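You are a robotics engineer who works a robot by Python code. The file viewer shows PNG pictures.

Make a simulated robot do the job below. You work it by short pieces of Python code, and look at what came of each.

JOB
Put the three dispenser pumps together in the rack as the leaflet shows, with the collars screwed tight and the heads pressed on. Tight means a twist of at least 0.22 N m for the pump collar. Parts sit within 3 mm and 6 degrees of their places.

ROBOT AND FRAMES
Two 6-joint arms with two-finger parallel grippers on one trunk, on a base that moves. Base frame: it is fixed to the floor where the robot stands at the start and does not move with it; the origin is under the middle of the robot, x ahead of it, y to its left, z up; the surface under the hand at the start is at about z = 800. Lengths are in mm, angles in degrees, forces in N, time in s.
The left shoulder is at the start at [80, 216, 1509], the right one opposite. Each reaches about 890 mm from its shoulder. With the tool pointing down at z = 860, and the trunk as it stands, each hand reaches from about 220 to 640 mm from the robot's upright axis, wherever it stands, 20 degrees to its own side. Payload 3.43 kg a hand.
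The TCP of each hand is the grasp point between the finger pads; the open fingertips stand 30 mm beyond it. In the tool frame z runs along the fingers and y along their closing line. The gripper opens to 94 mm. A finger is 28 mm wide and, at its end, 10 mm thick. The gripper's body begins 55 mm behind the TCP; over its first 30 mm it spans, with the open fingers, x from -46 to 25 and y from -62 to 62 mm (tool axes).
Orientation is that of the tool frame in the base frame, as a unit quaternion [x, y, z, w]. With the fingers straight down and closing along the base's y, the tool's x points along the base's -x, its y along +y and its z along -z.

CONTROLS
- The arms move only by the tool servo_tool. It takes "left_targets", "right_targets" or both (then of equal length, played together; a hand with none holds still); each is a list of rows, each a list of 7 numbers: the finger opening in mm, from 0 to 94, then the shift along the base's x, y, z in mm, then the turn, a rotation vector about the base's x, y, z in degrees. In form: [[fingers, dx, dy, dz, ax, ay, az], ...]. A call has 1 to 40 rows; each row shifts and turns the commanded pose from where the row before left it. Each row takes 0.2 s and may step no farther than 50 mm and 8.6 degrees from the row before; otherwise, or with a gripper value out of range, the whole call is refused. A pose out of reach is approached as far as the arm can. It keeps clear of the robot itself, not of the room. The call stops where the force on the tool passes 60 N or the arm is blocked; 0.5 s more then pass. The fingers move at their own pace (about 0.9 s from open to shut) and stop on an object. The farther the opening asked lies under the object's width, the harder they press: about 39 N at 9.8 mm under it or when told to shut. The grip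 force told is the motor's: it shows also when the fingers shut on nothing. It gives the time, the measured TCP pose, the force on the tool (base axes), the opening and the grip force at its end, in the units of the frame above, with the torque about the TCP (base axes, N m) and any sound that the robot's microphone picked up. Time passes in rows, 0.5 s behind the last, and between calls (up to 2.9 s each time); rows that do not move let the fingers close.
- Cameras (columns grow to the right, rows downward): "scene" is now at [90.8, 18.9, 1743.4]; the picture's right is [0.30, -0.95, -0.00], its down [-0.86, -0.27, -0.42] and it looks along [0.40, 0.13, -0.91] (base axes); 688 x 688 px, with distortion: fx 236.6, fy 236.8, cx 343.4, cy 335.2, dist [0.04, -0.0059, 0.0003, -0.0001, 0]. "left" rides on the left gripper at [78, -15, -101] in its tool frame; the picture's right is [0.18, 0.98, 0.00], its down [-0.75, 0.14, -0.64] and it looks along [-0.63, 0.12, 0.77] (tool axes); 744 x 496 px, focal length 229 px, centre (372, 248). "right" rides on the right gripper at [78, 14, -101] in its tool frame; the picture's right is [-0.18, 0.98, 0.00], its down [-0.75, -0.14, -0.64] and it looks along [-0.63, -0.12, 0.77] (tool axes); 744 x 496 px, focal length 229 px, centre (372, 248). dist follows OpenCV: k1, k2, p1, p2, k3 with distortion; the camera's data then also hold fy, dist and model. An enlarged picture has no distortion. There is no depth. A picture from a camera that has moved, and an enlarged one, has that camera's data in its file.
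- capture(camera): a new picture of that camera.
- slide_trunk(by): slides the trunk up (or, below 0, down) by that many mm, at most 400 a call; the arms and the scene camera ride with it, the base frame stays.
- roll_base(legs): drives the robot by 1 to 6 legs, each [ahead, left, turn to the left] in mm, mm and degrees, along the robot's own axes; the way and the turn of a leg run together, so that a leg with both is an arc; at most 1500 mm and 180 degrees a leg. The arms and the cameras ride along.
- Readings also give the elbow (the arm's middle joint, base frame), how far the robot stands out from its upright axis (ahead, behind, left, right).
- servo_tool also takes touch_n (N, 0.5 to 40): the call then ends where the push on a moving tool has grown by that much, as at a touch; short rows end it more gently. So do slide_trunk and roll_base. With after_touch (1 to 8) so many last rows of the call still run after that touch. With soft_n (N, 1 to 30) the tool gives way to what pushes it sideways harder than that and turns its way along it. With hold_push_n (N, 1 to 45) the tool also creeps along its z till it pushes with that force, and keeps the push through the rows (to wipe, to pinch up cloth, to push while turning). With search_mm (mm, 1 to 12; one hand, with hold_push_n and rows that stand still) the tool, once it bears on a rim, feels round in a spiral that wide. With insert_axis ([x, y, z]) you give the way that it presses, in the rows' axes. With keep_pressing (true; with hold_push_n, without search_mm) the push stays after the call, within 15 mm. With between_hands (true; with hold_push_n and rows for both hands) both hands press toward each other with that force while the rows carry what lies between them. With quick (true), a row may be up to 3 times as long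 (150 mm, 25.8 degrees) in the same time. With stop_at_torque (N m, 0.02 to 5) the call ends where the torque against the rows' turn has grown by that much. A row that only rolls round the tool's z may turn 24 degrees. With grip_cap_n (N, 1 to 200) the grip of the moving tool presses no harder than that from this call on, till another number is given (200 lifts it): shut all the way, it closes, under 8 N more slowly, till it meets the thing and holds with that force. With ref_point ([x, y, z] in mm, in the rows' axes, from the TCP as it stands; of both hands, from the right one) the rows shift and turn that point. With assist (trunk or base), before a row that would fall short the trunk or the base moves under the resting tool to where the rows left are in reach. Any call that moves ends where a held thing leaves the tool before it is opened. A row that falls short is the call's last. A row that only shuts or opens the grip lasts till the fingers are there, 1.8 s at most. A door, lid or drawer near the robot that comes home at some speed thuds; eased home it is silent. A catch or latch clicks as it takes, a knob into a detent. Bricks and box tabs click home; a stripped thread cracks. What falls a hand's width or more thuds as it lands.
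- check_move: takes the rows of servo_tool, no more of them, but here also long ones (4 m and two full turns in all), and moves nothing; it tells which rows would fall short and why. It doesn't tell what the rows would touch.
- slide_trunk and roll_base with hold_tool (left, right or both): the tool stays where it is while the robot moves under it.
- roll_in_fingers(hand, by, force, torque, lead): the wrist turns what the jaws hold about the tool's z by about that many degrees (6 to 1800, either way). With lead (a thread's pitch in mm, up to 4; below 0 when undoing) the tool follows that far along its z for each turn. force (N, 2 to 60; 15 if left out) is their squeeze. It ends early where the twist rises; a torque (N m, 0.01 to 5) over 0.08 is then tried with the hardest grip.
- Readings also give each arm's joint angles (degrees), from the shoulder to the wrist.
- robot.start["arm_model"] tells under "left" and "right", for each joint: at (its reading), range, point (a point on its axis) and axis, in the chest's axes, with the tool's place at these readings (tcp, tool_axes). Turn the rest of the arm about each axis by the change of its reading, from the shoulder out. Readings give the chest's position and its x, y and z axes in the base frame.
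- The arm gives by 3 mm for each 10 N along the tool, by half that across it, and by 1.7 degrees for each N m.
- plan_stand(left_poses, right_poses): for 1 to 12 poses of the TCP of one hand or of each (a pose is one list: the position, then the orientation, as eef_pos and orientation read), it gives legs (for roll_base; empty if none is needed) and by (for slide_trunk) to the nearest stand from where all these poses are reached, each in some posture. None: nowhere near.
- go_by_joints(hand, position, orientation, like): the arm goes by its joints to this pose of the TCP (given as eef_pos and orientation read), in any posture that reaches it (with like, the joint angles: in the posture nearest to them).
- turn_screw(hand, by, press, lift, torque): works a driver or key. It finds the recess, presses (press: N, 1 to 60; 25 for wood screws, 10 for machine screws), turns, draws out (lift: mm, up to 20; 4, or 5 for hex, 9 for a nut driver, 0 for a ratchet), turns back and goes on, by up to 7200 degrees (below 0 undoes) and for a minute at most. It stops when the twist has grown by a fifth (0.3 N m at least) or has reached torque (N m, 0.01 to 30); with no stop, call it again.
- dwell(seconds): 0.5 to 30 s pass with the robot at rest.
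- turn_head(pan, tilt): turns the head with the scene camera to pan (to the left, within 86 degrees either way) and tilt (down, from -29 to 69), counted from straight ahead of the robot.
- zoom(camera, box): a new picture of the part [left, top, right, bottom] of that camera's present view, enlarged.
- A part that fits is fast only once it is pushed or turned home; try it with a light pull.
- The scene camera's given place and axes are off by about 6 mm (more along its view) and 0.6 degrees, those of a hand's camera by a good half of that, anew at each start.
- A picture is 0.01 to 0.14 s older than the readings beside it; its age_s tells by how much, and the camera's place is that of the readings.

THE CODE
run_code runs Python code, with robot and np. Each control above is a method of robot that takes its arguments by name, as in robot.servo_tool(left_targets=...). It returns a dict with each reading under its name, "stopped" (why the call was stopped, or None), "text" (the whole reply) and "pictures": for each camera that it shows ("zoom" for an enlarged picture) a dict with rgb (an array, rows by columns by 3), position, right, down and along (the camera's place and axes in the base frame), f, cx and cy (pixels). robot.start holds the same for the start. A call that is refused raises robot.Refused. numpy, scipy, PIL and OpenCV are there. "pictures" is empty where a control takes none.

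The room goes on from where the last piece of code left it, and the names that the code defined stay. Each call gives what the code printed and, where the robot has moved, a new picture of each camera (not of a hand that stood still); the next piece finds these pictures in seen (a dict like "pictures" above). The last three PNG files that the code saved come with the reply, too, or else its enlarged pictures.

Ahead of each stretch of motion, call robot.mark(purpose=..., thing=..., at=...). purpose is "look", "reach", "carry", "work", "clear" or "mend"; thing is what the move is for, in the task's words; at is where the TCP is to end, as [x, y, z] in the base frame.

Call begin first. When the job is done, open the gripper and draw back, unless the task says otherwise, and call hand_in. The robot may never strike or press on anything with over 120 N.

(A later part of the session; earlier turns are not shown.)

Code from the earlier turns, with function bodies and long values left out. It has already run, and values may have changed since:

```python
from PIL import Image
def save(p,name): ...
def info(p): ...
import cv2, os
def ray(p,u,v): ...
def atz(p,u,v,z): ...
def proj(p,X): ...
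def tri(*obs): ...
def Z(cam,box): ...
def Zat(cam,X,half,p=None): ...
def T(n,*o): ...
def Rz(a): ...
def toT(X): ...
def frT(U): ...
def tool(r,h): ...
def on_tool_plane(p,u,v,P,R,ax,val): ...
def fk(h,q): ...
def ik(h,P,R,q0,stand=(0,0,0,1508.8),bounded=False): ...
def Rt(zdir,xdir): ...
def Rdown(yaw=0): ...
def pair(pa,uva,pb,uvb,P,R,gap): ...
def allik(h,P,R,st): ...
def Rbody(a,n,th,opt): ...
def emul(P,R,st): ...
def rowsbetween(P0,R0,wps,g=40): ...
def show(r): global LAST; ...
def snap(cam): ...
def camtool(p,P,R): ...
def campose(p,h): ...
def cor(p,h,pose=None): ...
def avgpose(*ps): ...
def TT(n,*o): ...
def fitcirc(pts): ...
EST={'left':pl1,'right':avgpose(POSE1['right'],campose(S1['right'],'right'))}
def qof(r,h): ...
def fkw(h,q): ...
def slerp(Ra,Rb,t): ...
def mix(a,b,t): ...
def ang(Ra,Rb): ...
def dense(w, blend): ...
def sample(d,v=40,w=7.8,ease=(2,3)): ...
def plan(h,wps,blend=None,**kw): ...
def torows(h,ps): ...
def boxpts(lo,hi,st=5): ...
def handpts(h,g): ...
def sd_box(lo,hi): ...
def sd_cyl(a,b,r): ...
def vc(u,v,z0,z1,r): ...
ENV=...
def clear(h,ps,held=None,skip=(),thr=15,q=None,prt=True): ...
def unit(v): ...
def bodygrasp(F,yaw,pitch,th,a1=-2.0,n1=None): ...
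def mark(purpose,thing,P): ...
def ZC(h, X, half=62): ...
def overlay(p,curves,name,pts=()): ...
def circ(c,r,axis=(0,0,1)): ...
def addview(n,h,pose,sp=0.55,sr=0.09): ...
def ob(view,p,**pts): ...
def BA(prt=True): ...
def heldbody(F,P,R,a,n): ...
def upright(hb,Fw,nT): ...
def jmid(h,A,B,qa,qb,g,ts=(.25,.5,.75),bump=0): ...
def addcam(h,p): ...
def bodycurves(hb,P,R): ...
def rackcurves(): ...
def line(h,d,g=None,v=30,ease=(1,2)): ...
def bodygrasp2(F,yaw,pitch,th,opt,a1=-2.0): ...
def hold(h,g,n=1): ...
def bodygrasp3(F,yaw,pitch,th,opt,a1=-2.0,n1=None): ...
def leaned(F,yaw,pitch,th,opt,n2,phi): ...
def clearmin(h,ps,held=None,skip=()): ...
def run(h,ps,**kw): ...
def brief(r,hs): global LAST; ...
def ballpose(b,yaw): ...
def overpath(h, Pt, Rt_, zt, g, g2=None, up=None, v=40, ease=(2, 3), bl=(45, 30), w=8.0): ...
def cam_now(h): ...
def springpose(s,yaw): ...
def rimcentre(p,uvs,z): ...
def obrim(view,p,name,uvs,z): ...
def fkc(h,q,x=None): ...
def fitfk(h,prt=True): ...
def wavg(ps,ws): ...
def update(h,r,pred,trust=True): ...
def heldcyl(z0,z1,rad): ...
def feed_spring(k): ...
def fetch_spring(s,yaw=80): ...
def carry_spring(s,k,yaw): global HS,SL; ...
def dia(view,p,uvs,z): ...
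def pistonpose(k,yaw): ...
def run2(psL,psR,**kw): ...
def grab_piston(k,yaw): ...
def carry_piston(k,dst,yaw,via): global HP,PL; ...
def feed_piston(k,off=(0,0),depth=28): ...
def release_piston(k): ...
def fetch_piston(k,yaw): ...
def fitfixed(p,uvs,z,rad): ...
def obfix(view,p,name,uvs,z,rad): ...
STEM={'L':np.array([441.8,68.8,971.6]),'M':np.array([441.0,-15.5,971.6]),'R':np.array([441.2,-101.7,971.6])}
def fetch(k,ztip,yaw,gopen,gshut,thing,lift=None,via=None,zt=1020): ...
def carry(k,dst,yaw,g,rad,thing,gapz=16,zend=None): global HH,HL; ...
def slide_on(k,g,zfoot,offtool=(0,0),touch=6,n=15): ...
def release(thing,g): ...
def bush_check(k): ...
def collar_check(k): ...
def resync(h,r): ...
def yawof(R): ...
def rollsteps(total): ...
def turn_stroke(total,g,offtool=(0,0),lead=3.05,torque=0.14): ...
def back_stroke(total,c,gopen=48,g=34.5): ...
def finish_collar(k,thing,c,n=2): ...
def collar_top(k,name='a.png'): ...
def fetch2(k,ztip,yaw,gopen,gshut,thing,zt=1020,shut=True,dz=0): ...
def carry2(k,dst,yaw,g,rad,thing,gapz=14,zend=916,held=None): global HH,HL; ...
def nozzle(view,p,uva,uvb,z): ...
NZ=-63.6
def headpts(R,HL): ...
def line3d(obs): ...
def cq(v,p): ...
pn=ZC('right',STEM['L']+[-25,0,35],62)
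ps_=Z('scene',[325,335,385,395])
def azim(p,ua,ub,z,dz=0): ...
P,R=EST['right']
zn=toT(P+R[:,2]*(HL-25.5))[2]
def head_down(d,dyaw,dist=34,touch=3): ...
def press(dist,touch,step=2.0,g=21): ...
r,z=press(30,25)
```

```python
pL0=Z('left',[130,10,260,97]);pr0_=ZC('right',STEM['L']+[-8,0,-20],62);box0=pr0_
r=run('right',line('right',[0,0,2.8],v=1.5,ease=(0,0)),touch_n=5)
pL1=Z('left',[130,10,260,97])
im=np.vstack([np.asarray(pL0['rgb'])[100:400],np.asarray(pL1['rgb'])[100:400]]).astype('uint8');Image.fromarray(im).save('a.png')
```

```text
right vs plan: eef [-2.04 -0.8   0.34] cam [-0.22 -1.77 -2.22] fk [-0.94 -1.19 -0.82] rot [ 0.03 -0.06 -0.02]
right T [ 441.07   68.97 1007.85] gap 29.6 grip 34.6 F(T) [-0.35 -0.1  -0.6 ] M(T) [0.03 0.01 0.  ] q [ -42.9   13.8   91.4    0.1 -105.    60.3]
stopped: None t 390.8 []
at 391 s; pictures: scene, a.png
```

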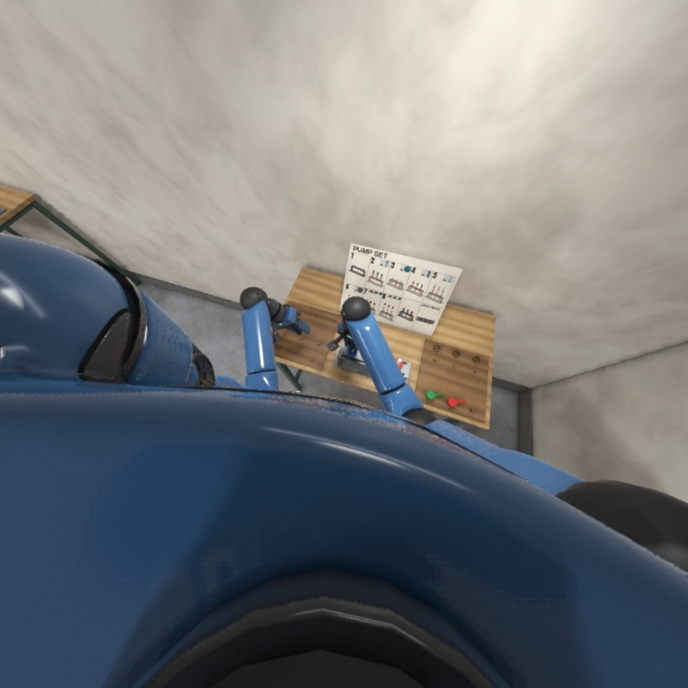

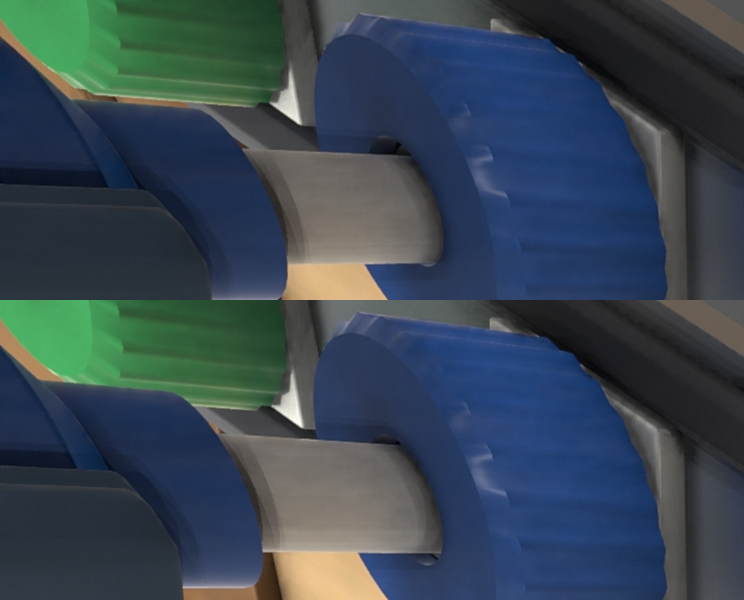

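```python
r=run('right',line('right',[0,0,2.6],v=1.5,ease=(0,0)),touch_n=5)
pL2=Z('left',[130,10,260,97])
im=np.vstack([np.asarray(p['rgb'])[100:400] for p in(pL0,pL1,pL2)]).astype('uint8');Image.fromarray(im).save('a.png')
```

```text
right vs plan: eef [-0.85  1.25 -0.45] cam [ 0.47  0.65 -1.42] fk [-0.34  0.17 -1.39] rot [-0.09 -0.03 -0.02]
right T [ 440.84   69.4  1009.48] gap 29.6 grip 34.2 F(T) [-0.25  0.19 -0.2 ] M(T) [ 0.02  0.02 -0.04] q [ -43.    13.9   91.5    0.  -105.3   60.4]
stopped: None t 391.7 []
at 392 s; pictures: scene, a.png
```

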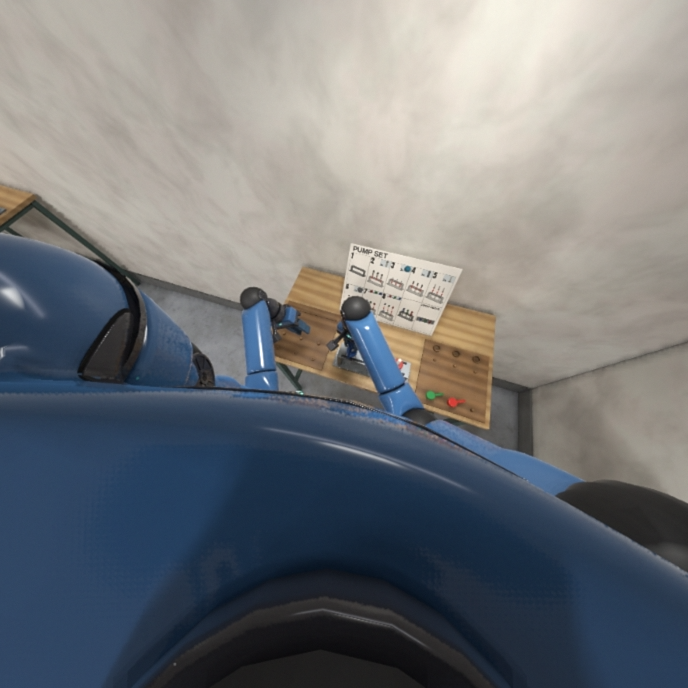

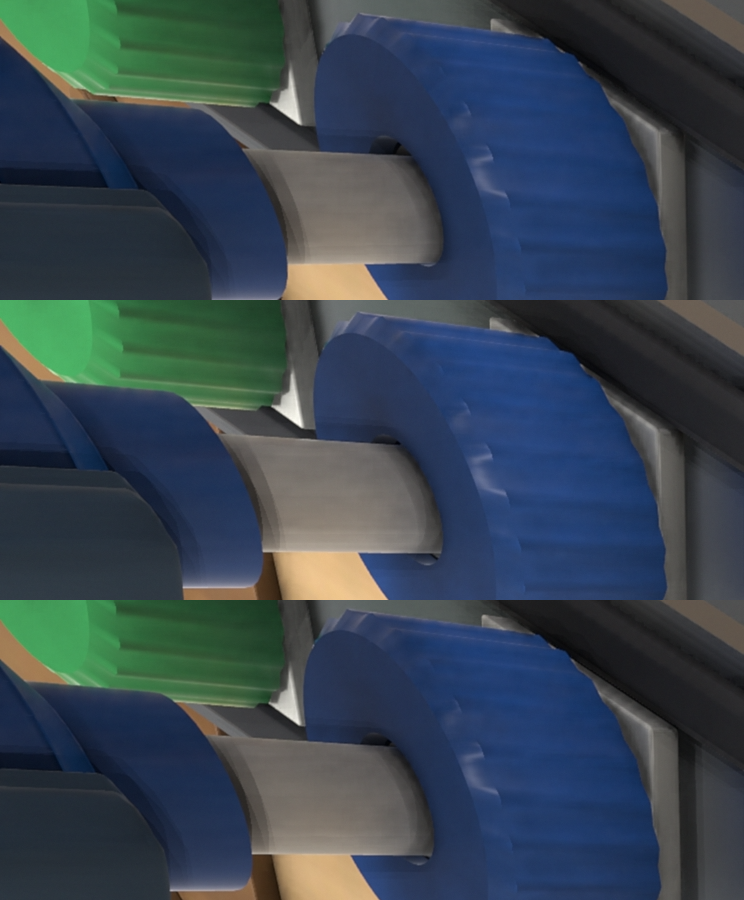

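```python
def set_down(k,thing,zfoot=957.6):
    dz=zfoot-(toT(EST['right'][0])[2]-HL)
    r=run('right',line('right',[0,0,dz],v=2,ease=(0,0)),touch_n=2.5)
    release(thing,44)
    ENV['head'+k]=vc(*STEM[k][:2],957,989.5,16);c=np.array([*STEM[k][:2],982]);ENV['noz'+k]=sd_cyl(c,c+[-57,0,0],6)
def head_to(k,dst,thing):
    r=fetch2(k,826,98,44,21,thing,zt=1030)
    assert 28<r['right_finger_gap']<33
    hp,ND=headpts(EST['right'][1],toT(EST['right'][0])[2]-807.5)
    r=carry2(k,dst,98-(180+NZ),21,16,thing,gapz=10,zend=957,held=hp)
    pa=ZC('right',STEM[dst]+[-8,0,20],80)
    P,R=EST['right'];top=toT(P+R[:,2]*(HL-31));nz=toT(P+R[:,2]*(HL-25.5))
    overlay(pa,[circ(top,12.5),circ(toT(P+R[:,2]*HL),9.3),circ(STEM[dst]-[0,0,38.2],17.55),circ(STEM[dst]-[0,0,10],6),np.array([nz+[-15,0,0],nz+[-40,0,0]])],'ov.png');save(pa,'a.png');return pa
set_down('L','blue head')
pLf=Z('left',[75,0,265,127])
NZ=-64.6
STEM['M']=np.array([441.1,-14.5,971.6]);STEM['R']=np.array([441.0,-99.8,971.6])
pa=head_to('hG','M','green head')
save(Z('left',[20,0,265,163]),'b.png')
```

```text
right vs plan: eef [-0.59 -0.66  0.55] cam [-0.85  0.41 -0.21] fk [-0.92 -0.54 -0.38] rot [0.03 0.06 0.02]
right T [ 440.16   69.11 1006.14] gap 29.6 grip 34.1 F(T) [0.44 0.38 0.1 ] M(T) [-0.03 -0.05  0.01] q [ -43.    13.7   91.2    0.1 -104.8   60.4]
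stopped: None t 392.5 []
right vs plan: eef [ 0.25 -0.21  0.56] cam [-0.03  0.77 -0.29] fk [ 0.2   0.16 -0.05] rot [0.01 0.01 0.06]
right T [ 440.29   69.28 1006.16] gap 43.8 grip 0.0 F(T) [0.03 0.09 0.5 ] M(T) [-0.01 -0.02 -0.03] q [ -43.    13.8   91.1    0.1 -104.8   60.3]
stopped: None t 393.2 []
19 rows; clearances {('finger', 'headL'): (5.1, 1), ('finger', 'nozL'): (9.5, 0), ('finger', 'hG'): (6.0, 18), ('finger', 'nhG'): (10.5, 18)} 
 qmin [ -42.88  -11.85   91.59   -0.   -111.54 -103.05    0.  ] 
 qmax [  5.21  14.28 110.16   0.08 -81.21  60.17   0.  ] 
 qend [   5.21  -10.39   91.59   -0.    -81.21 -103.05    0.  ] max dq 12.10453028764123
right vs plan: eef [-0.68 -1.01  2.6 ] cam [-0.97 -0.28 -0.08] fk [ 0.02 -0.59  1.18] rot [-0.16 -0.08  0.11]
right T [ 396.53 -256.48  856.99] gap 29.6 grip 35.0 F(T) [0.47 0.16 0.  ] M(T) [ 0.    0.01 -0.01] q [   5.3  -10.8   92.4   -0.2  -81.5 -103.2]
stopped: None t 398.1 []
19 rows; clearances {('held', 'table'): (11.8, 0), ('held', 'trayR'): (6.1, 0), ('held', 'stemR'): (12.9, 13), ('held', 'stemM'): (10.1, 18)} 
 qmin [ -33.77  -12.17   94.67   -0.13 -113.24 -103.14    0.  ] 
 qmax [  5.25   6.79 114.11   0.01 -83.59  51.33   0.  ] 
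 qend [ -33.77    6.79  104.77    0.01 -111.56   51.33    0.  ] max dq 11.637040947115974
right vs plan: eef [0.74 0.46 0.11] cam [ 2.73 -0.44 -0.37] fk [ 1.63  0.63 -0.78] rot [-0.19 -0.26 -0.22]
right T [ 442.47  -14.21 1030.69] gap 29.6 grip 35.2 F(T) [-0.19  0.38 -0.7 ] M(T) [-0.02  0.04 -0.02] q [ -34.     6.8  104.8   -0.3 -111.5   51.7]
stopped: None t 402.4 []
at 402 s; pictures: scene, right, ov.png, a.png, b.png
```

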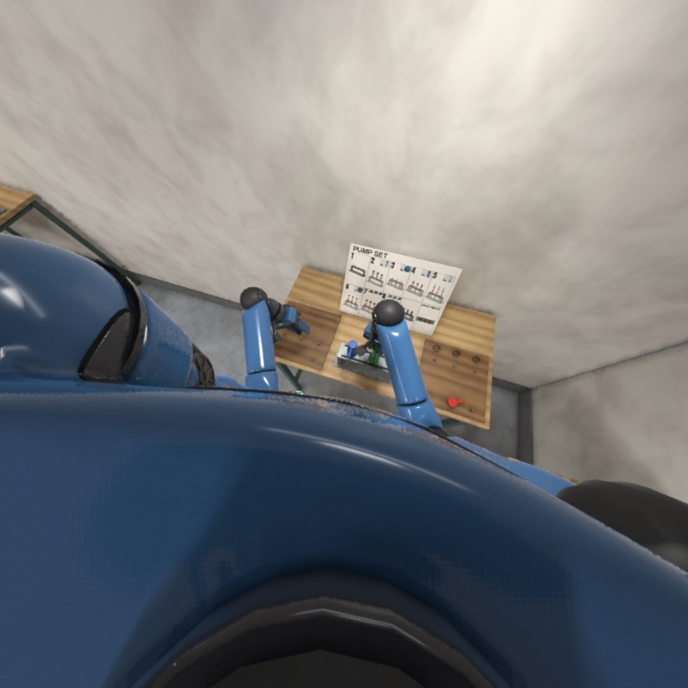

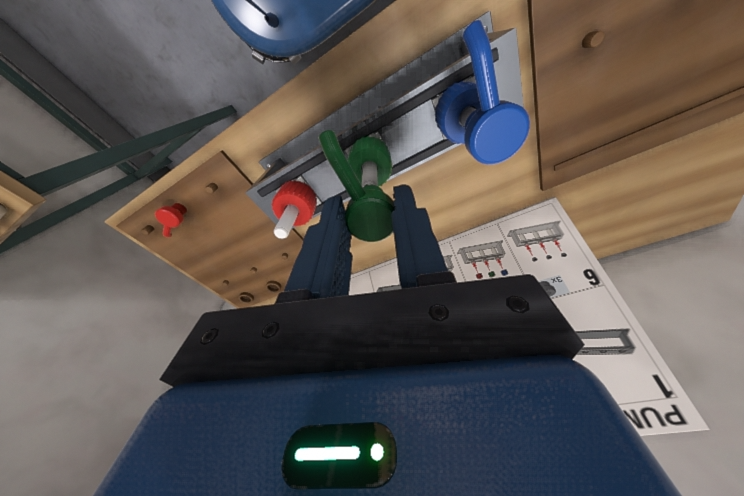

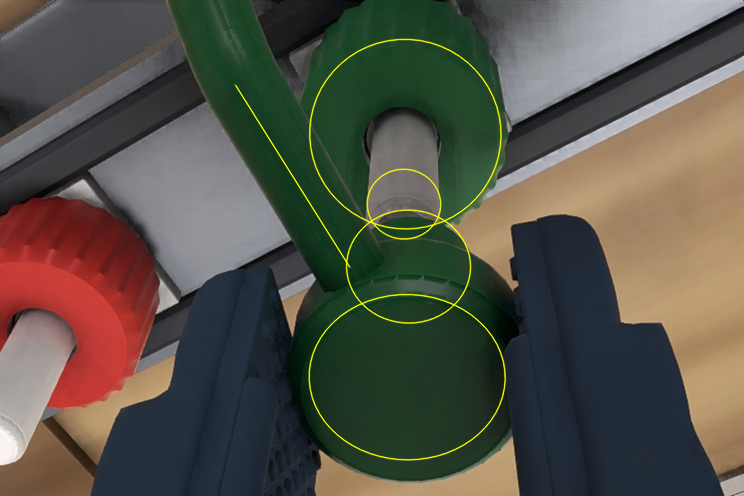

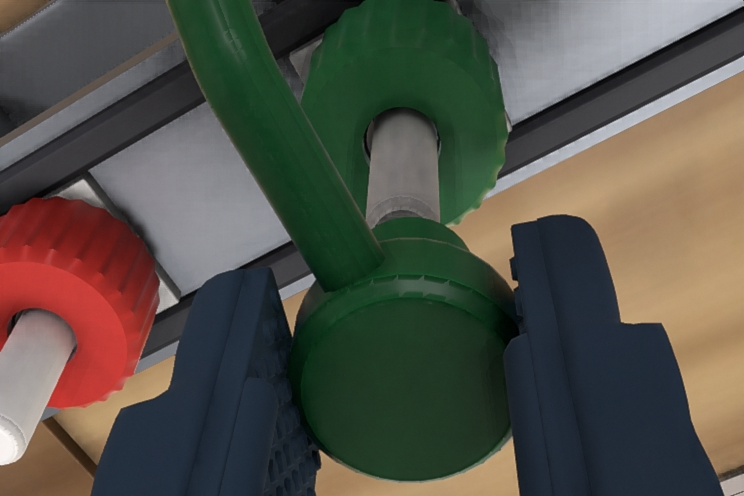

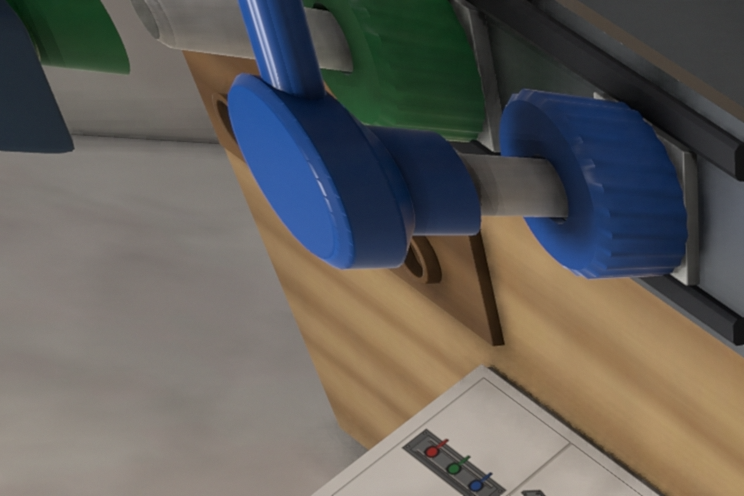

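```python
P,R=EST['right'];zn=toT(P+R[:,2]*(HL-25.5))[2]
e1=azim(pa,(315,276),(215,112),zn,-0.5);e2=azim(pa,(384,254),(290,85),zn,-0.5);print(e1,e2)
pbl=ZC('right',STEM['L']+[-20,0,10],110)
def head_on(k,thing,offtool,dyaw):
    P,R=EST['right'];foot=toT(P+R@np.array([*offtool,HL]));d=STEM[k][:2]-foot[:2];print('correct',d,dyaw)
    z=head_down(d,dyaw,dist=24)
    if not 962<z<969: print('unexpected height');return False
    mark('work',thing,EST['right'][0]-[0,0,9])
    r,z=press(30,25,step=2.5)
    return 'snap' in r['text']
dy=180-(e1[0]+e2[0])/2
if abs(dy)<5: ok=head_on('M','green head',(-0.9,0),dy);print(ok)
pm0=ZC('right',STEM['M']+[-8,0,-25],70);save(pm0,'a.png');save(pbl,'b.png')
```

```text
(np.float64(178.6), array([ 426.6,  -18.7, 1006.7]), array([ 404.1,  -18.1, 1006.2])) (np.float64(178.5), array([ 428. ,   -9.7, 1006.7]), array([ 405.6,   -9.1, 1006.2]))
correct [-2.41  0.12] 1.4499999999999886
right vs plan: eef [-0.15 -0.05 -0.02] cam [ 0.15 -0.69 -0.46] fk [0.07 0.84 0.01] rot [-0.05 -0.01  0.07]
right T [ 440.09  -13.85 1016.13] gap 29.6 grip 35.1 F(T) [-0.41  0.35 -0.2 ] M(T) [ 0.02  0.   -0.01] q [ -34.3    6.   103.2   -0.3 -109.1   50.4]
stopped: stopped in row 7 (right hand): the force on the tool changed by as much as was asked; the commanded pose now lies on the row's line, as far along as the tool got t 404.2 []
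foot z 966.6400382967511
right vs plan: eef [ 1.4   0.97 -0.02] cam [ 0.59  1.55 -0.14] fk [ 0.72  1.44 -0.14] rot [-0.05 -0.19 -0.  ]
right T [ 440.78  -12.73 1006.73] gap 29.6 grip 35.2 F(T) [ 0.54 -0.28  3.  ] M(T) [-0.03 -0.05 -0.02] q [ -34.4    5.8  101.7   -0.4 -107.3   50.5]
stopped: stopped in row 10 (right hand): the force on the tool changed by as much as was asked; the commanded pose now lies on the row's line, as far along as the tool got t 406.8 ['heard: snap']
foot z 957.2346641132024
True
at 407 s; pictures: scene, right, a.png, b.png
```

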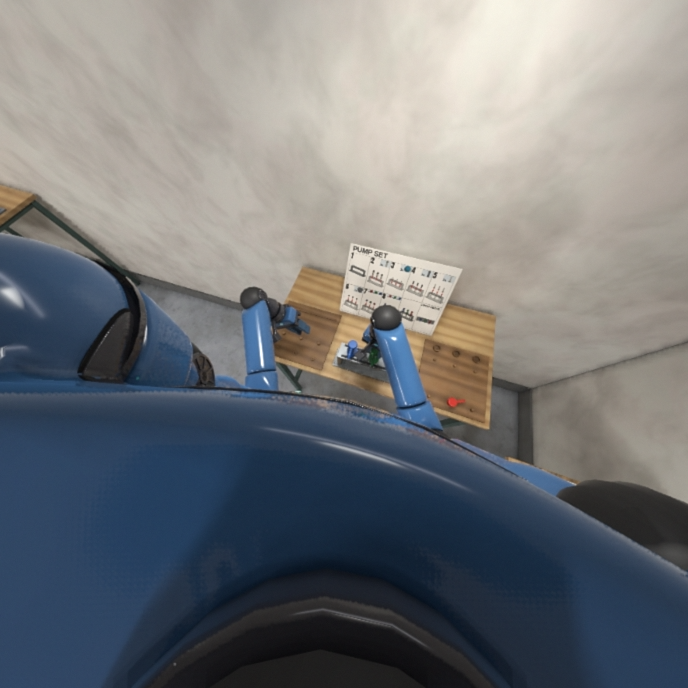

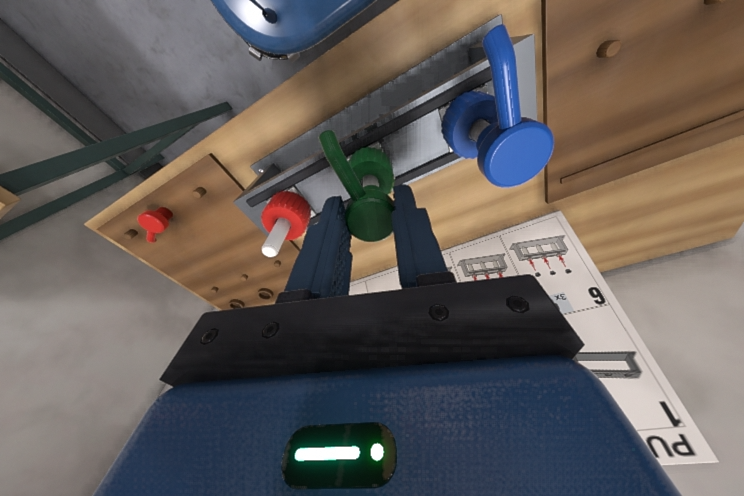

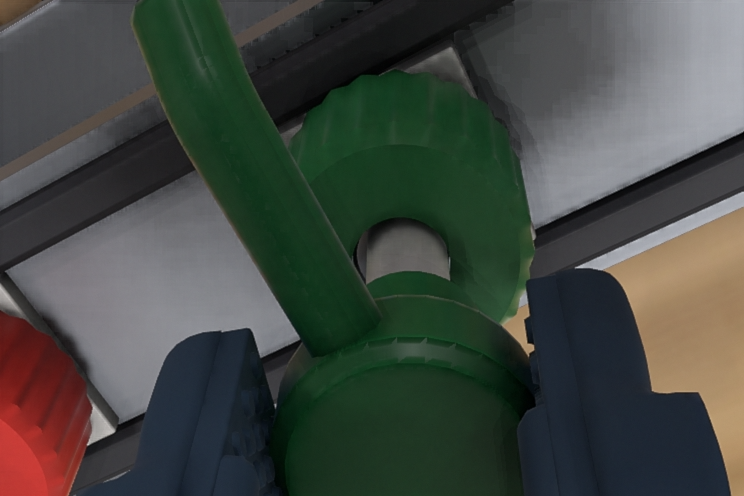

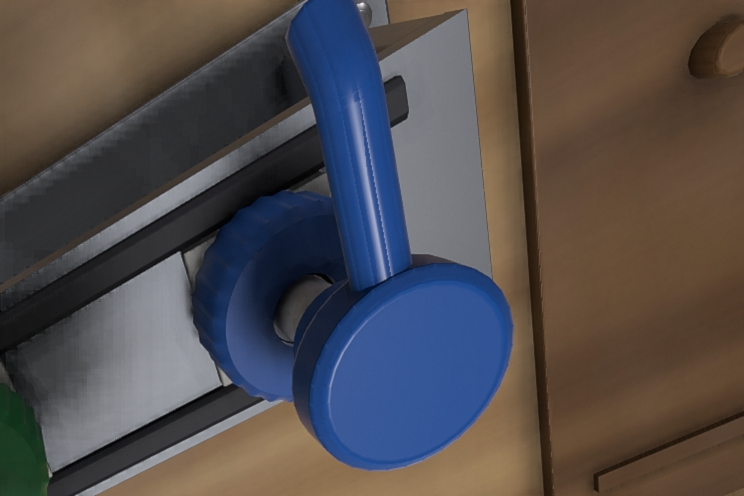

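```python
print('blue nozzle',azim(pbl,(350,280),(319,125),983,-0.5),azim(pbl,(411,260),(386,100),983,-0.5))
pL0=Z('left',[90,0,214,83])
r=run('right',line('right',[0,0,5.2],v=1.8,ease=(0,0)),touch_n=5)
pL1=Z('left',[90,0,214,83])
im=np.vstack([np.asarray(p['rgb'])[0:280] for p in(pL0,pL1)]).astype('uint8');Image.fromarray(im).save('a.png')
```

```text
blue nozzle (np.float64(179.9), array([424. ,  63.5, 983. ]), array([402.2,  63.6, 982.5])) (np.float64(180.0), array([425.8,  72.5, 983. ]), array([403.9,  72.6, 982.5]))
right vs plan: eef [-1.22 -0.56 -1.13] cam [-0.27  0.4  -1.91] fk [-0.43 -0.77 -1.96] rot [-0.05  0.09 -0.06]
right T [ 440.31  -13.11 1010.49] gap 29.6 grip 34.9 F(T) [-1.23  0.72 -0.7 ] M(T) [0.07 0.01 0.01] q [ -34.3    5.8  102.3   -0.4 -108.    50.5]
stopped: None t 407.9 []
at 408 s; pictures: scene, right, a.png
```

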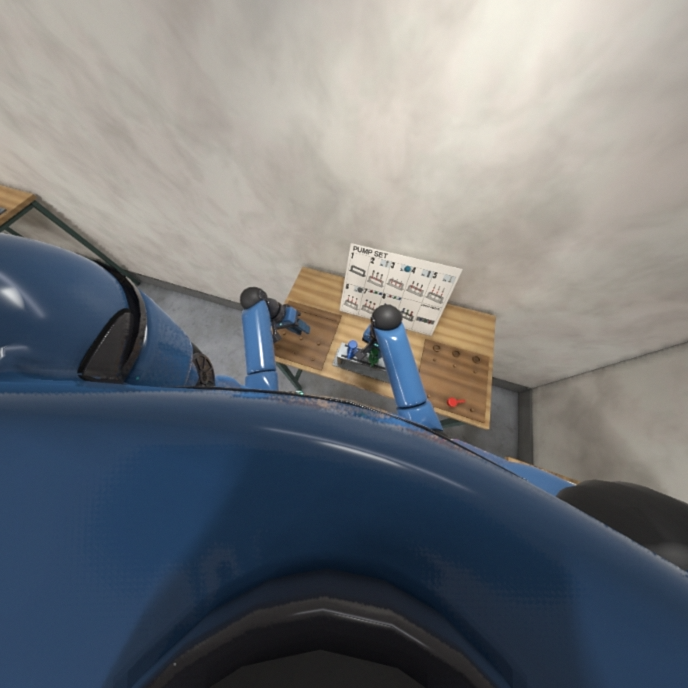

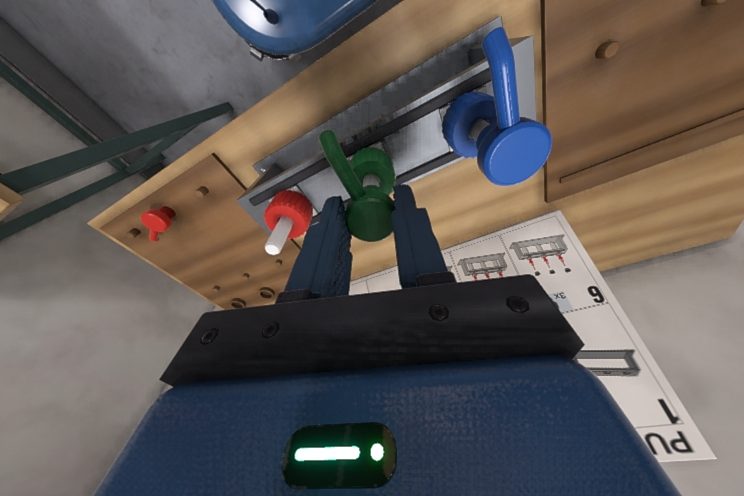

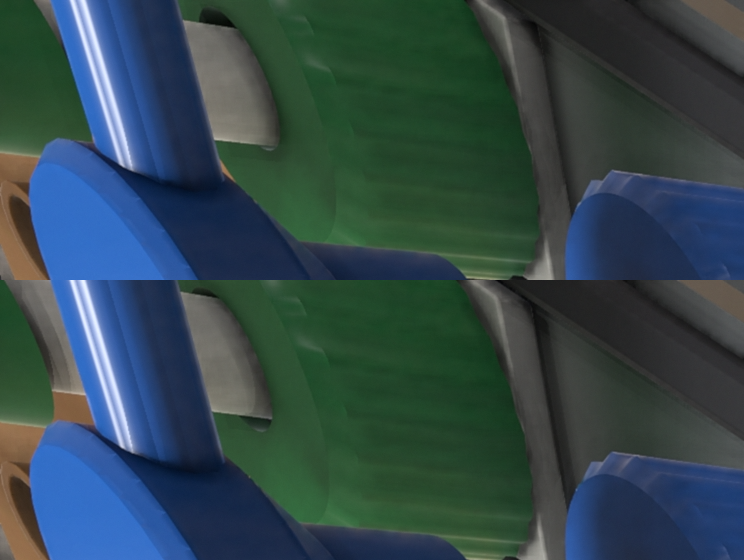

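```python
set_down('M','green head')
NZ=-65.6
pa=head_to('hR','R','red head')
```

```text
right vs plan: eef [-0.69  0.64 -1.09] cam [0.84 0.81 1.01] fk [-0.51 -0.74 -0.11] rot [ 0.03 -0.01 -0.03]
right T [ 440.11  -13.19 1007.02] gap 29.6 grip 34.8 F(T) [-0.38 -0.51  1.2 ] M(T) [0.02 0.02 0.  ] q [ -34.3    5.6  102.    -0.4 -107.5   50.5]
stopped: None t 408.5 []
right vs plan: eef [-0.14  0.81 -1.12] cam [1.4  0.98 0.97] fk [ 0.21 -0.32  0.08] rot [ 0.01 -0.   -0.01]
right T [ 440.43  -13.   1007.03] gap 43.7 grip 0.0 F(T) [-0.5  -0.57 -0.2 ] M(T) [-0.    0.02 -0.01] q [ -34.3    5.7  101.9   -0.4 -107.5   50.5]
stopped: None t 409.2 []
18 rows; clearances {('finger', 'headM'): (4.9, 0), ('finger', 'nozM'): (10.1, 0), ('finger', 'hR'): (6.0, 17), ('finger', 'nhR'): (10.5, 17)} 
 qmin [ -34.18   -9.14   88.94   -0.4  -111.64 -118.5     0.  ] 
 qmax [ 20.65   6.36 110.44   0.   -81.39  50.3    0.  ] 
 qend [  20.65   -7.56   88.94   -0.01  -81.39 -118.5     0.  ] max dq 12.788413786227423
right vs plan: eef [-1.32 -0.93  0.4 ] cam [-2.31 -1.58  0.41] fk [-0.89 -0.49  0.05] rot [-0.31  0.26 -0.05]
right T [ 396.24 -336.2   856.17] gap 29.9 grip 35.0 F(T) [-0.35  0.54 -0.4 ] M(T) [ 0.01 -0.01  0.02] q [  20.7   -7.9   89.5   -0.4  -81.7 -118.4]
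stopped: None t 413.8 []
19 rows; clearances {('held', 'table'): (11.7, 0), ('held', 'trayR'): (6.0, 0), ('held', 'stemR'): (9.9, 18)} 
 qmin [ -22.05   -9.41   91.82   -0.32 -113.26 -118.4     0.  ] 
 qmax [ 20.7    0.59 113.73   0.01 -83.82  38.61   0.  ] 
 qend [ -22.05    0.59  112.02    0.01 -112.62   38.61    0.  ] max dq 11.418281293932118
right vs plan: eef [ 0.63 -0.23  0.33] cam [-1.42 -0.83 -0.15] fk [ 0.17 -0.36  0.26] rot [ 0.06 -0.19  0.2 ]
right T [ 440.94 -100.15 1030.42] gap 29.9 grip 35.2 F(T) [-0.57 -0.13  0.8 ] M(T) [ 0.02 -0.01  0.  ] q [ -22.1    0.3  112.6    0.  -112.7   38.5]
stopped: None t 418.0 []
at 418 s; pictures: scene, right, ov.png, a.png
```

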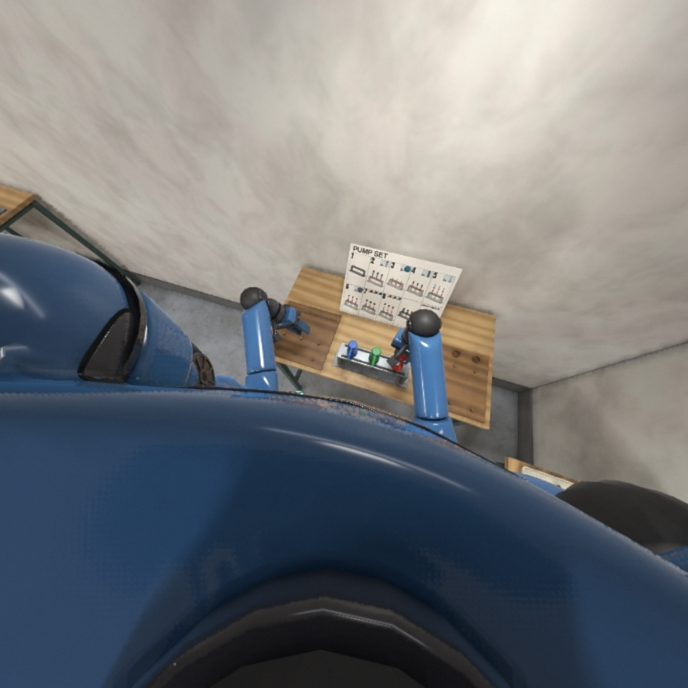

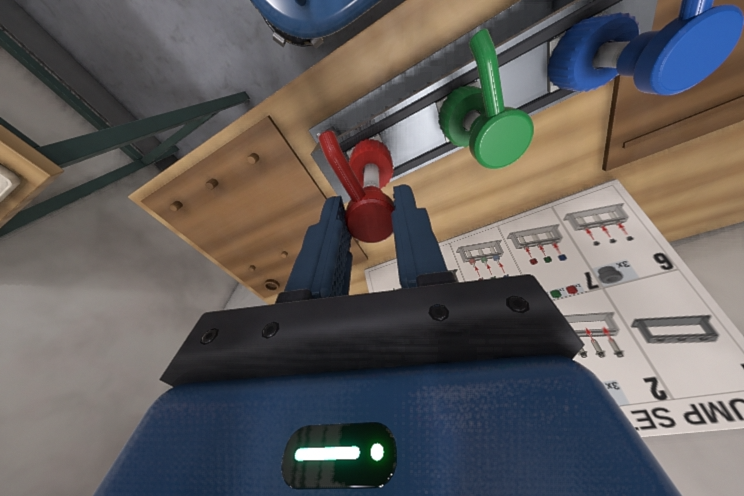

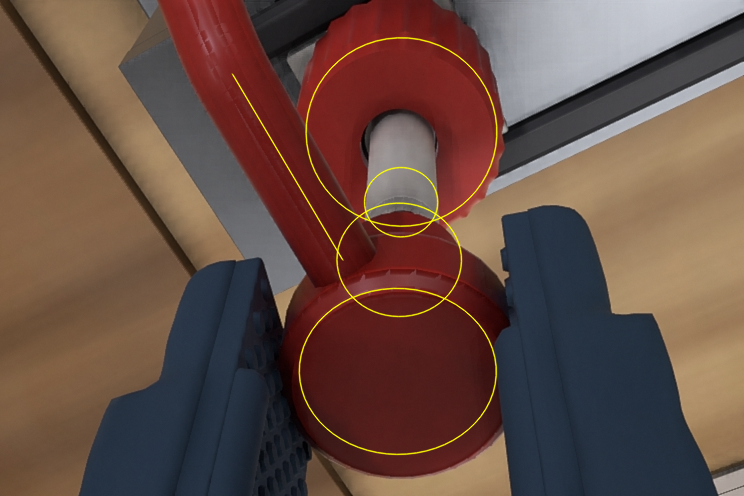

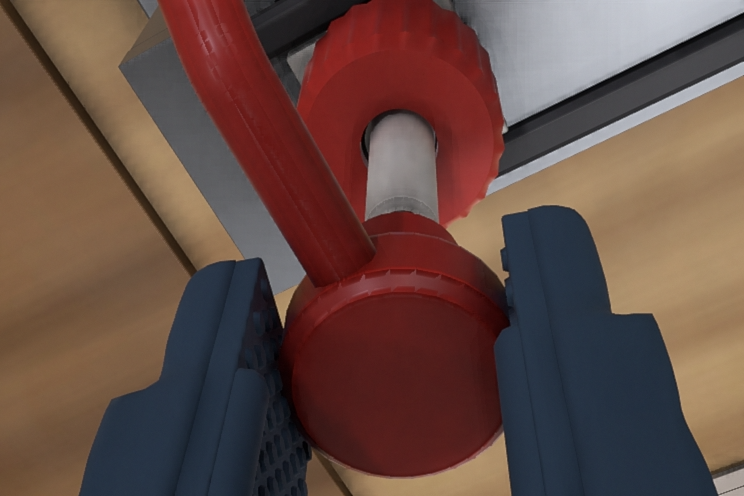

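```python
P,R=EST['right'];zn=toT(P+R[:,2]*(HL-25.5))[2]
e1=azim(pa,(305,272),(205,110),zn,-0.5);e2=azim(pa,(372,245),(282,85),zn,-0.5);print(e1,e2)
ch,_=fitfixed(pa,[(400,110),(361,148),(437,147)],933.4,7.1);print('collar hole',ch,_)
cs,_=fitfixed(pa,[(402,197),(365,222),(439,222)],968.6,6);print('stem chamfer',cs,_)
ct,_=fitfixed(pa,[(398,293),(398,467),(292,378),(320,318),(476,318),(322,440),(475,440)],toT(P)[2]-HL+31,13.2);print('head',ct,_,toT(P+R[:,2]*(HL-31)))
pg=ZC('right',STEM['M']+[-20,0,10],110);save(pg,'b.png')
```

```text
(np.float64(180.2), array([ 425.4, -105.1, 1007.2]), array([ 403.1, -105.1, 1006.7])) (np.float64(180.1), array([ 425.9,  -96. , 1007.2]), array([ 404.7,  -96. , 1006.7]))
collar hole [ 442.75 -101.1 ] 0.048415720537784424
stem chamfer [ 442.76 -100.43] 0.1334690740121136
head [ 442.19 -100.74] 0.49662428309480156 [ 440.98 -100.14 1012.75]
at 418 s; pictures: b.png
```

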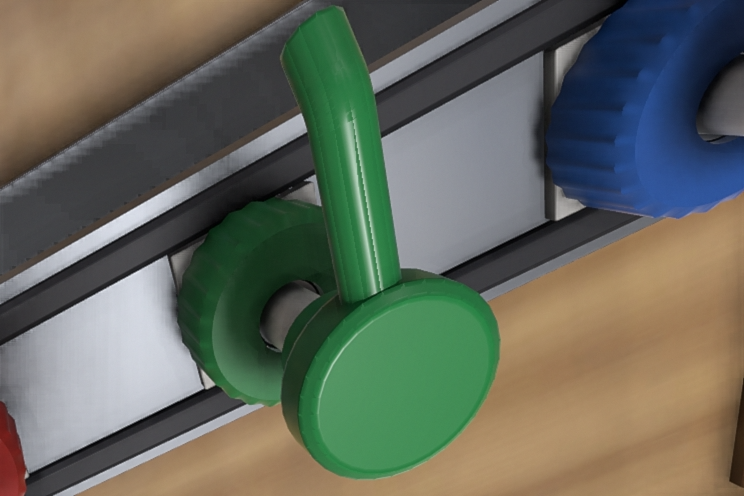

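```python
print('green nozzle',azim(pg,(338,292),(310,140),983,-0.5),azim(pg,(400,272),(378,120),983,-0.5))
STEM['R']=np.array([442.2,-100.2,971.6])
ok=head_on('R','red head',(-1.1,0),0.0);print(ok)
if ok:
    s0=Z('scene',[370,340,430,400]);h0=Z('right',[310,120,434,203]);Pa=EST['right']
    r=run('right',line('right',[0,0,5.4],v=1.8,ease=(0,0)),touch_n=5)
    s1=Z('scene',[370,340,430,400]);h1=Z('right',[310,120,434,203])
    Image.fromarray(np.hstack([np.asarray(p['rgb'])[:,150:600] for p in(h0,h1)]).astype('uint8')).save('a.png')
    Image.fromarray(np.hstack([np.asarray(p['rgb'])[150:550,130:530] for p in(s0,s1)]).astype('uint8')).save('b.png')
```

```text
green nozzle (np.float64(180.8), array([424.4, -21. , 983. ]), array([402.6, -21.3, 982.5])) (np.float64(181.2), array([426. , -11.7, 983. ]), array([404.6, -12.1, 982.5]))
correct [0.07 0.22] 0.0
right vs plan: eef [-0.46 -0.79  0.03] cam [ 0.07 -0.6   0.55] fk [-0.88  0.33  0.01] rot [0.02 0.1  0.06]
right T [ 440.54 -100.04 1015.08] gap 29.9 grip 34.9 F(T) [ 0.06 -0.44 -0.3 ] M(T) [ 0.03 -0.01 -0.04] q [ -22.2   -0.4  110.5    0.1 -110.    38.6]
stopped: stopped in row 7 (right hand): the force on the tool changed by as much as was asked; the commanded pose now lies on the row's line, as far along as the tool got t 419.9 []
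foot z 966.4082738472258
right vs plan: eef [ 1.69  0.87 -0.  ] cam [ 1.93  0.51 -0.14] fk [1.91 0.66 0.12] rot [-0.16  0.03 -0.04]
right T [ 442.07  -99.49 1006.23] gap 29.9 grip 35.2 F(T) [-0.7  -0.19  2.8 ] M(T) [-0.02  0.09  0.01] q [ -22.2   -0.3  108.8   -0.1 -108.5   38.6]
stopped: stopped in row 10 (right hand): the force on the tool changed by as much as was asked; the commanded pose now lies on the row's line, as far along as the tool got t 422.3 ['heard: snap']
foot z 957.5603616302221
True
right vs plan: eef [-1.61  0.06 -1.83] cam [-2.17 -0.31 -2.23] fk [-1.82 -0.14 -2.75] rot [-0.03 -0.14 -0.  ]
right T [ 440.22  -99.62 1009.21] gap 29.9 grip 34.4 F(T) [-0.38  1.07  0.1 ] M(T) [-0.02  0.04 -0.01] q [ -22.3   -0.6  109.6   -0.1 -108.9   38.6]
stopped: None t 423.2 []
at 423 s; pictures: scene, right, a.png, b.png
```

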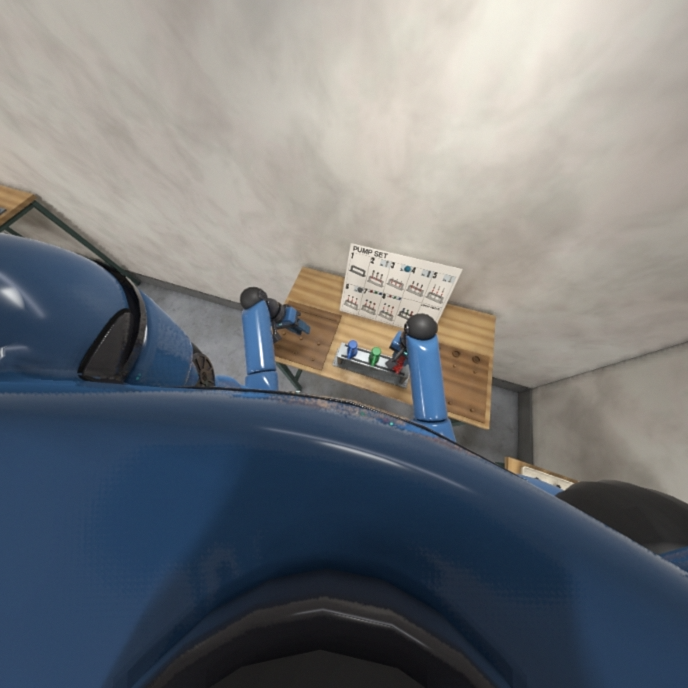

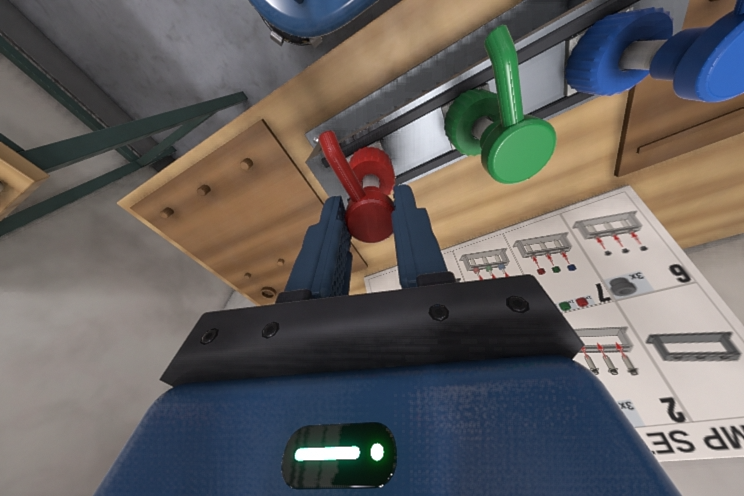

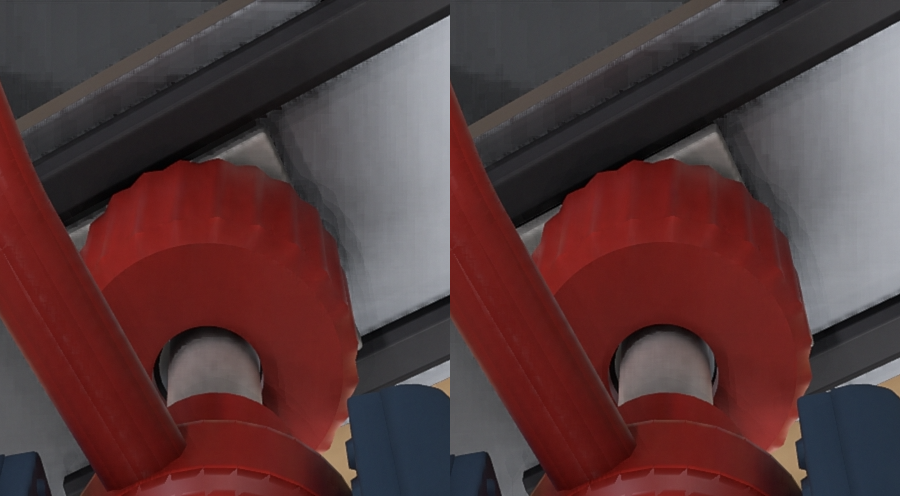

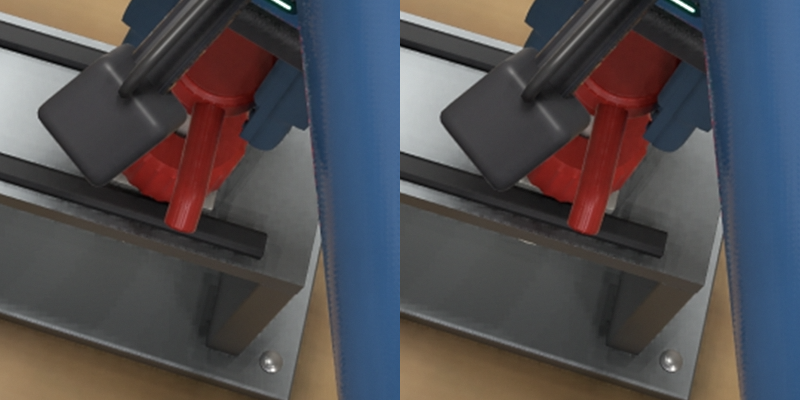

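```python
r=run('right',line('right',[0,0,2.2],v=1.5,ease=(0,0)),touch_n=5)
h2=Z('right',[310,120,434,203])
Image.fromarray(np.hstack([np.asarray(p['rgb'])[:,150:600] for p in(h1,h2)]).astype('uint8')).save('a.png')
g=lambda p,b:cv2.cvtColor(np.asarray(p['rgb']).astype('uint8')[b[1]:b[3],b[0]:b[2]],cv2.COLOR_RGB2GRAY).astype('float32')
def shift(a,b,box):
    m=15;t=g(a,box);s=g(b,[box[0]-m,box[1]-m,box[2]+m,box[3]+m]);res=cv2.matchTemplate(s,t,cv2.TM_CCOEFF_NORMED);y,x=np.unravel_index(res.argmax(),res.shape);return x-m,y-m,round(float(res.max()),2)
print('collar',shift(h1,h2,[300,165,470,345]),'rail',shift(h1,h2,[470,20,620,110]))
```

```text
right vs plan: eef [0.71 0.99 0.19] cam [0.21 0.49 1.64] fk [0.52 0.21 0.86] rot [0.01 0.04 0.03]
right T [ 440.62  -99.26 1012.13] gap 29.9 grip 34.9 F(T) [-0.44 -0.7   0.2 ] M(T) [-0.03  0.05 -0.02] q [ -22.3   -0.4  110.    -0.1 -109.5   38.6]
stopped: None t 424.0 []
collar (np.int64(0), np.int64(0), 0.98) rail (np.int64(-2), np.int64(-8), 1.0)
at 424 s; pictures: scene, a.png
```

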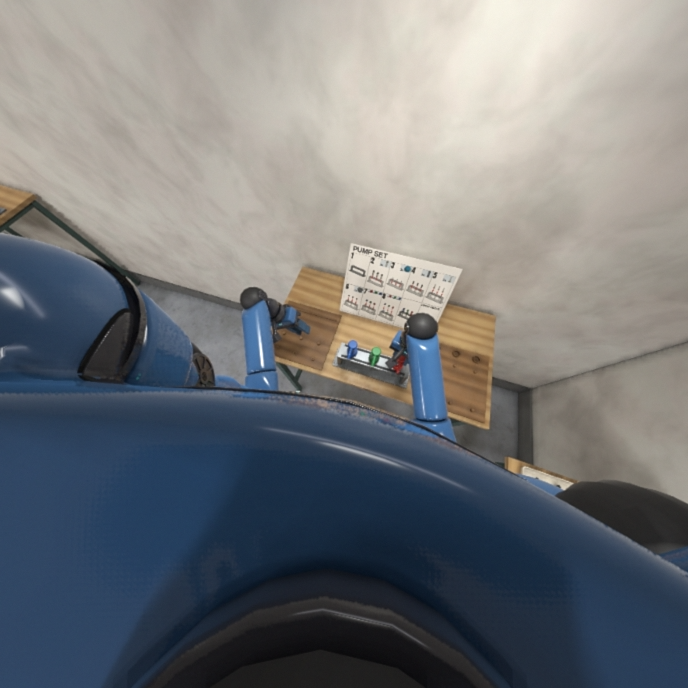

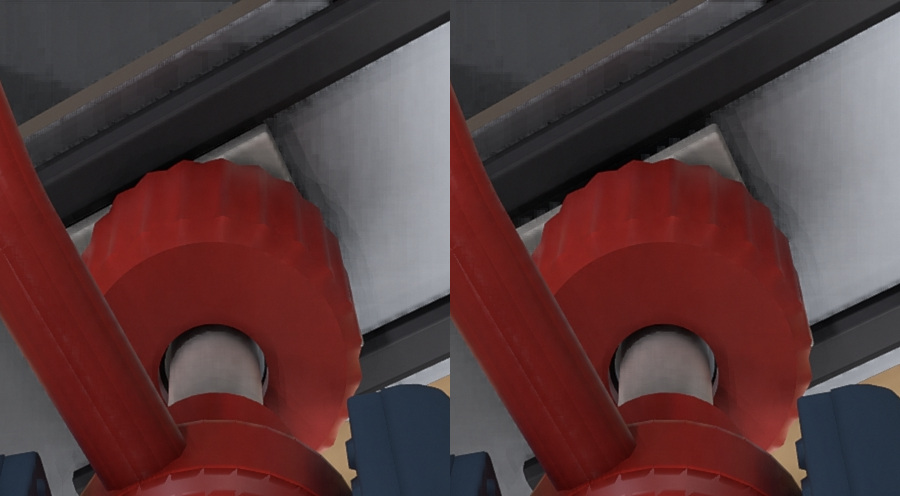

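```python
set_down('R','red head')
P0,R0=EST['right'];Pe=frT([450,-280,1030])
ps=plan('right',[(frT([*toT(P0)[:2],1032]),R0,44),(Pe,Rdown(-10),60)],blend=[10,0],v=36)
Q=clear('right',ps,thr=12)
assert Q[:,4].min()>-114.5 and clearmin('right',ps)>3
mark('clear','pumps',Pe);r=run('right',ps)
fs=Z('scene',[332,320,422,410]);fr=ZC('right',STEM['M']+[0,-40,-20],150);fl=Z('left',[45,0,285,160])
save(fs,'a.png');save(fr,'b.png');save(fl,'c.png')
```

```text
right vs plan: eef [ 0.09 -1.62  0.53] cam [ 0.23 -0.85  1.35] fk [ 0.06 -0.21  0.44] rot [-0.01 -0.    0.01]
right T [ 440.71  -99.8  1006.81] gap 29.9 grip 35.2 F(T) [-0.57  1.14 -0.5 ] M(T) [-0.    0.03 -0.03] q [ -22.3   -0.6  109.2   -0.1 -108.5   38.6]
stopped: None t 425.1 []
right vs plan: eef [ 0.13 -1.01 -0.21] cam [ 0.36 -0.27  0.6 ] fk [ 0.56  0.58 -0.04] rot [-0.  0.  0.]
right T [ 441.05  -99.78 1006.86] gap 43.9 grip 0.0 F(T) [ 1.01 -0.12  0.  ] M(T) [0.   0.   0.02] q [ -22.3   -0.5  109.1   -0.1 -108.5   38.6]
stopped: None t 425.8 []
9 rows; clearances {('finger', 'headR'): (5.3, 1), ('finger', 'nozR'): (10.9, 0)} 
 qmin [ -22.14   -2.4   110.27   -0.15 -112.98    1.65    0.  ] 
 qmax [   8.51    0.13  115.43   -0.   -110.15   38.42    0.  ] 
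 qend [   8.51   -1.45  114.25   -0.   -112.8     1.65    0.  ] max dq 6.477360113264764
right vs plan: eef [-1.15 -0.73 -1.8 ] cam [-0.46 -0.13 -1.27] fk [-0.71 -0.42 -0.74] rot [-0.19 -0.1  -0.29]
right T [ 449.38 -280.35 1029.1 ] gap 59.7 grip 0.1 F(T) [-0.41  0.66 -0.2 ] M(T) [ 0.   -0.02  0.02] q [   8.5   -1.9  114.8   -0.2 -112.8    1.9]
stopped: None t 428.1 []
at 428 s; pictures: scene, right, a.png, b.png, c.png
```

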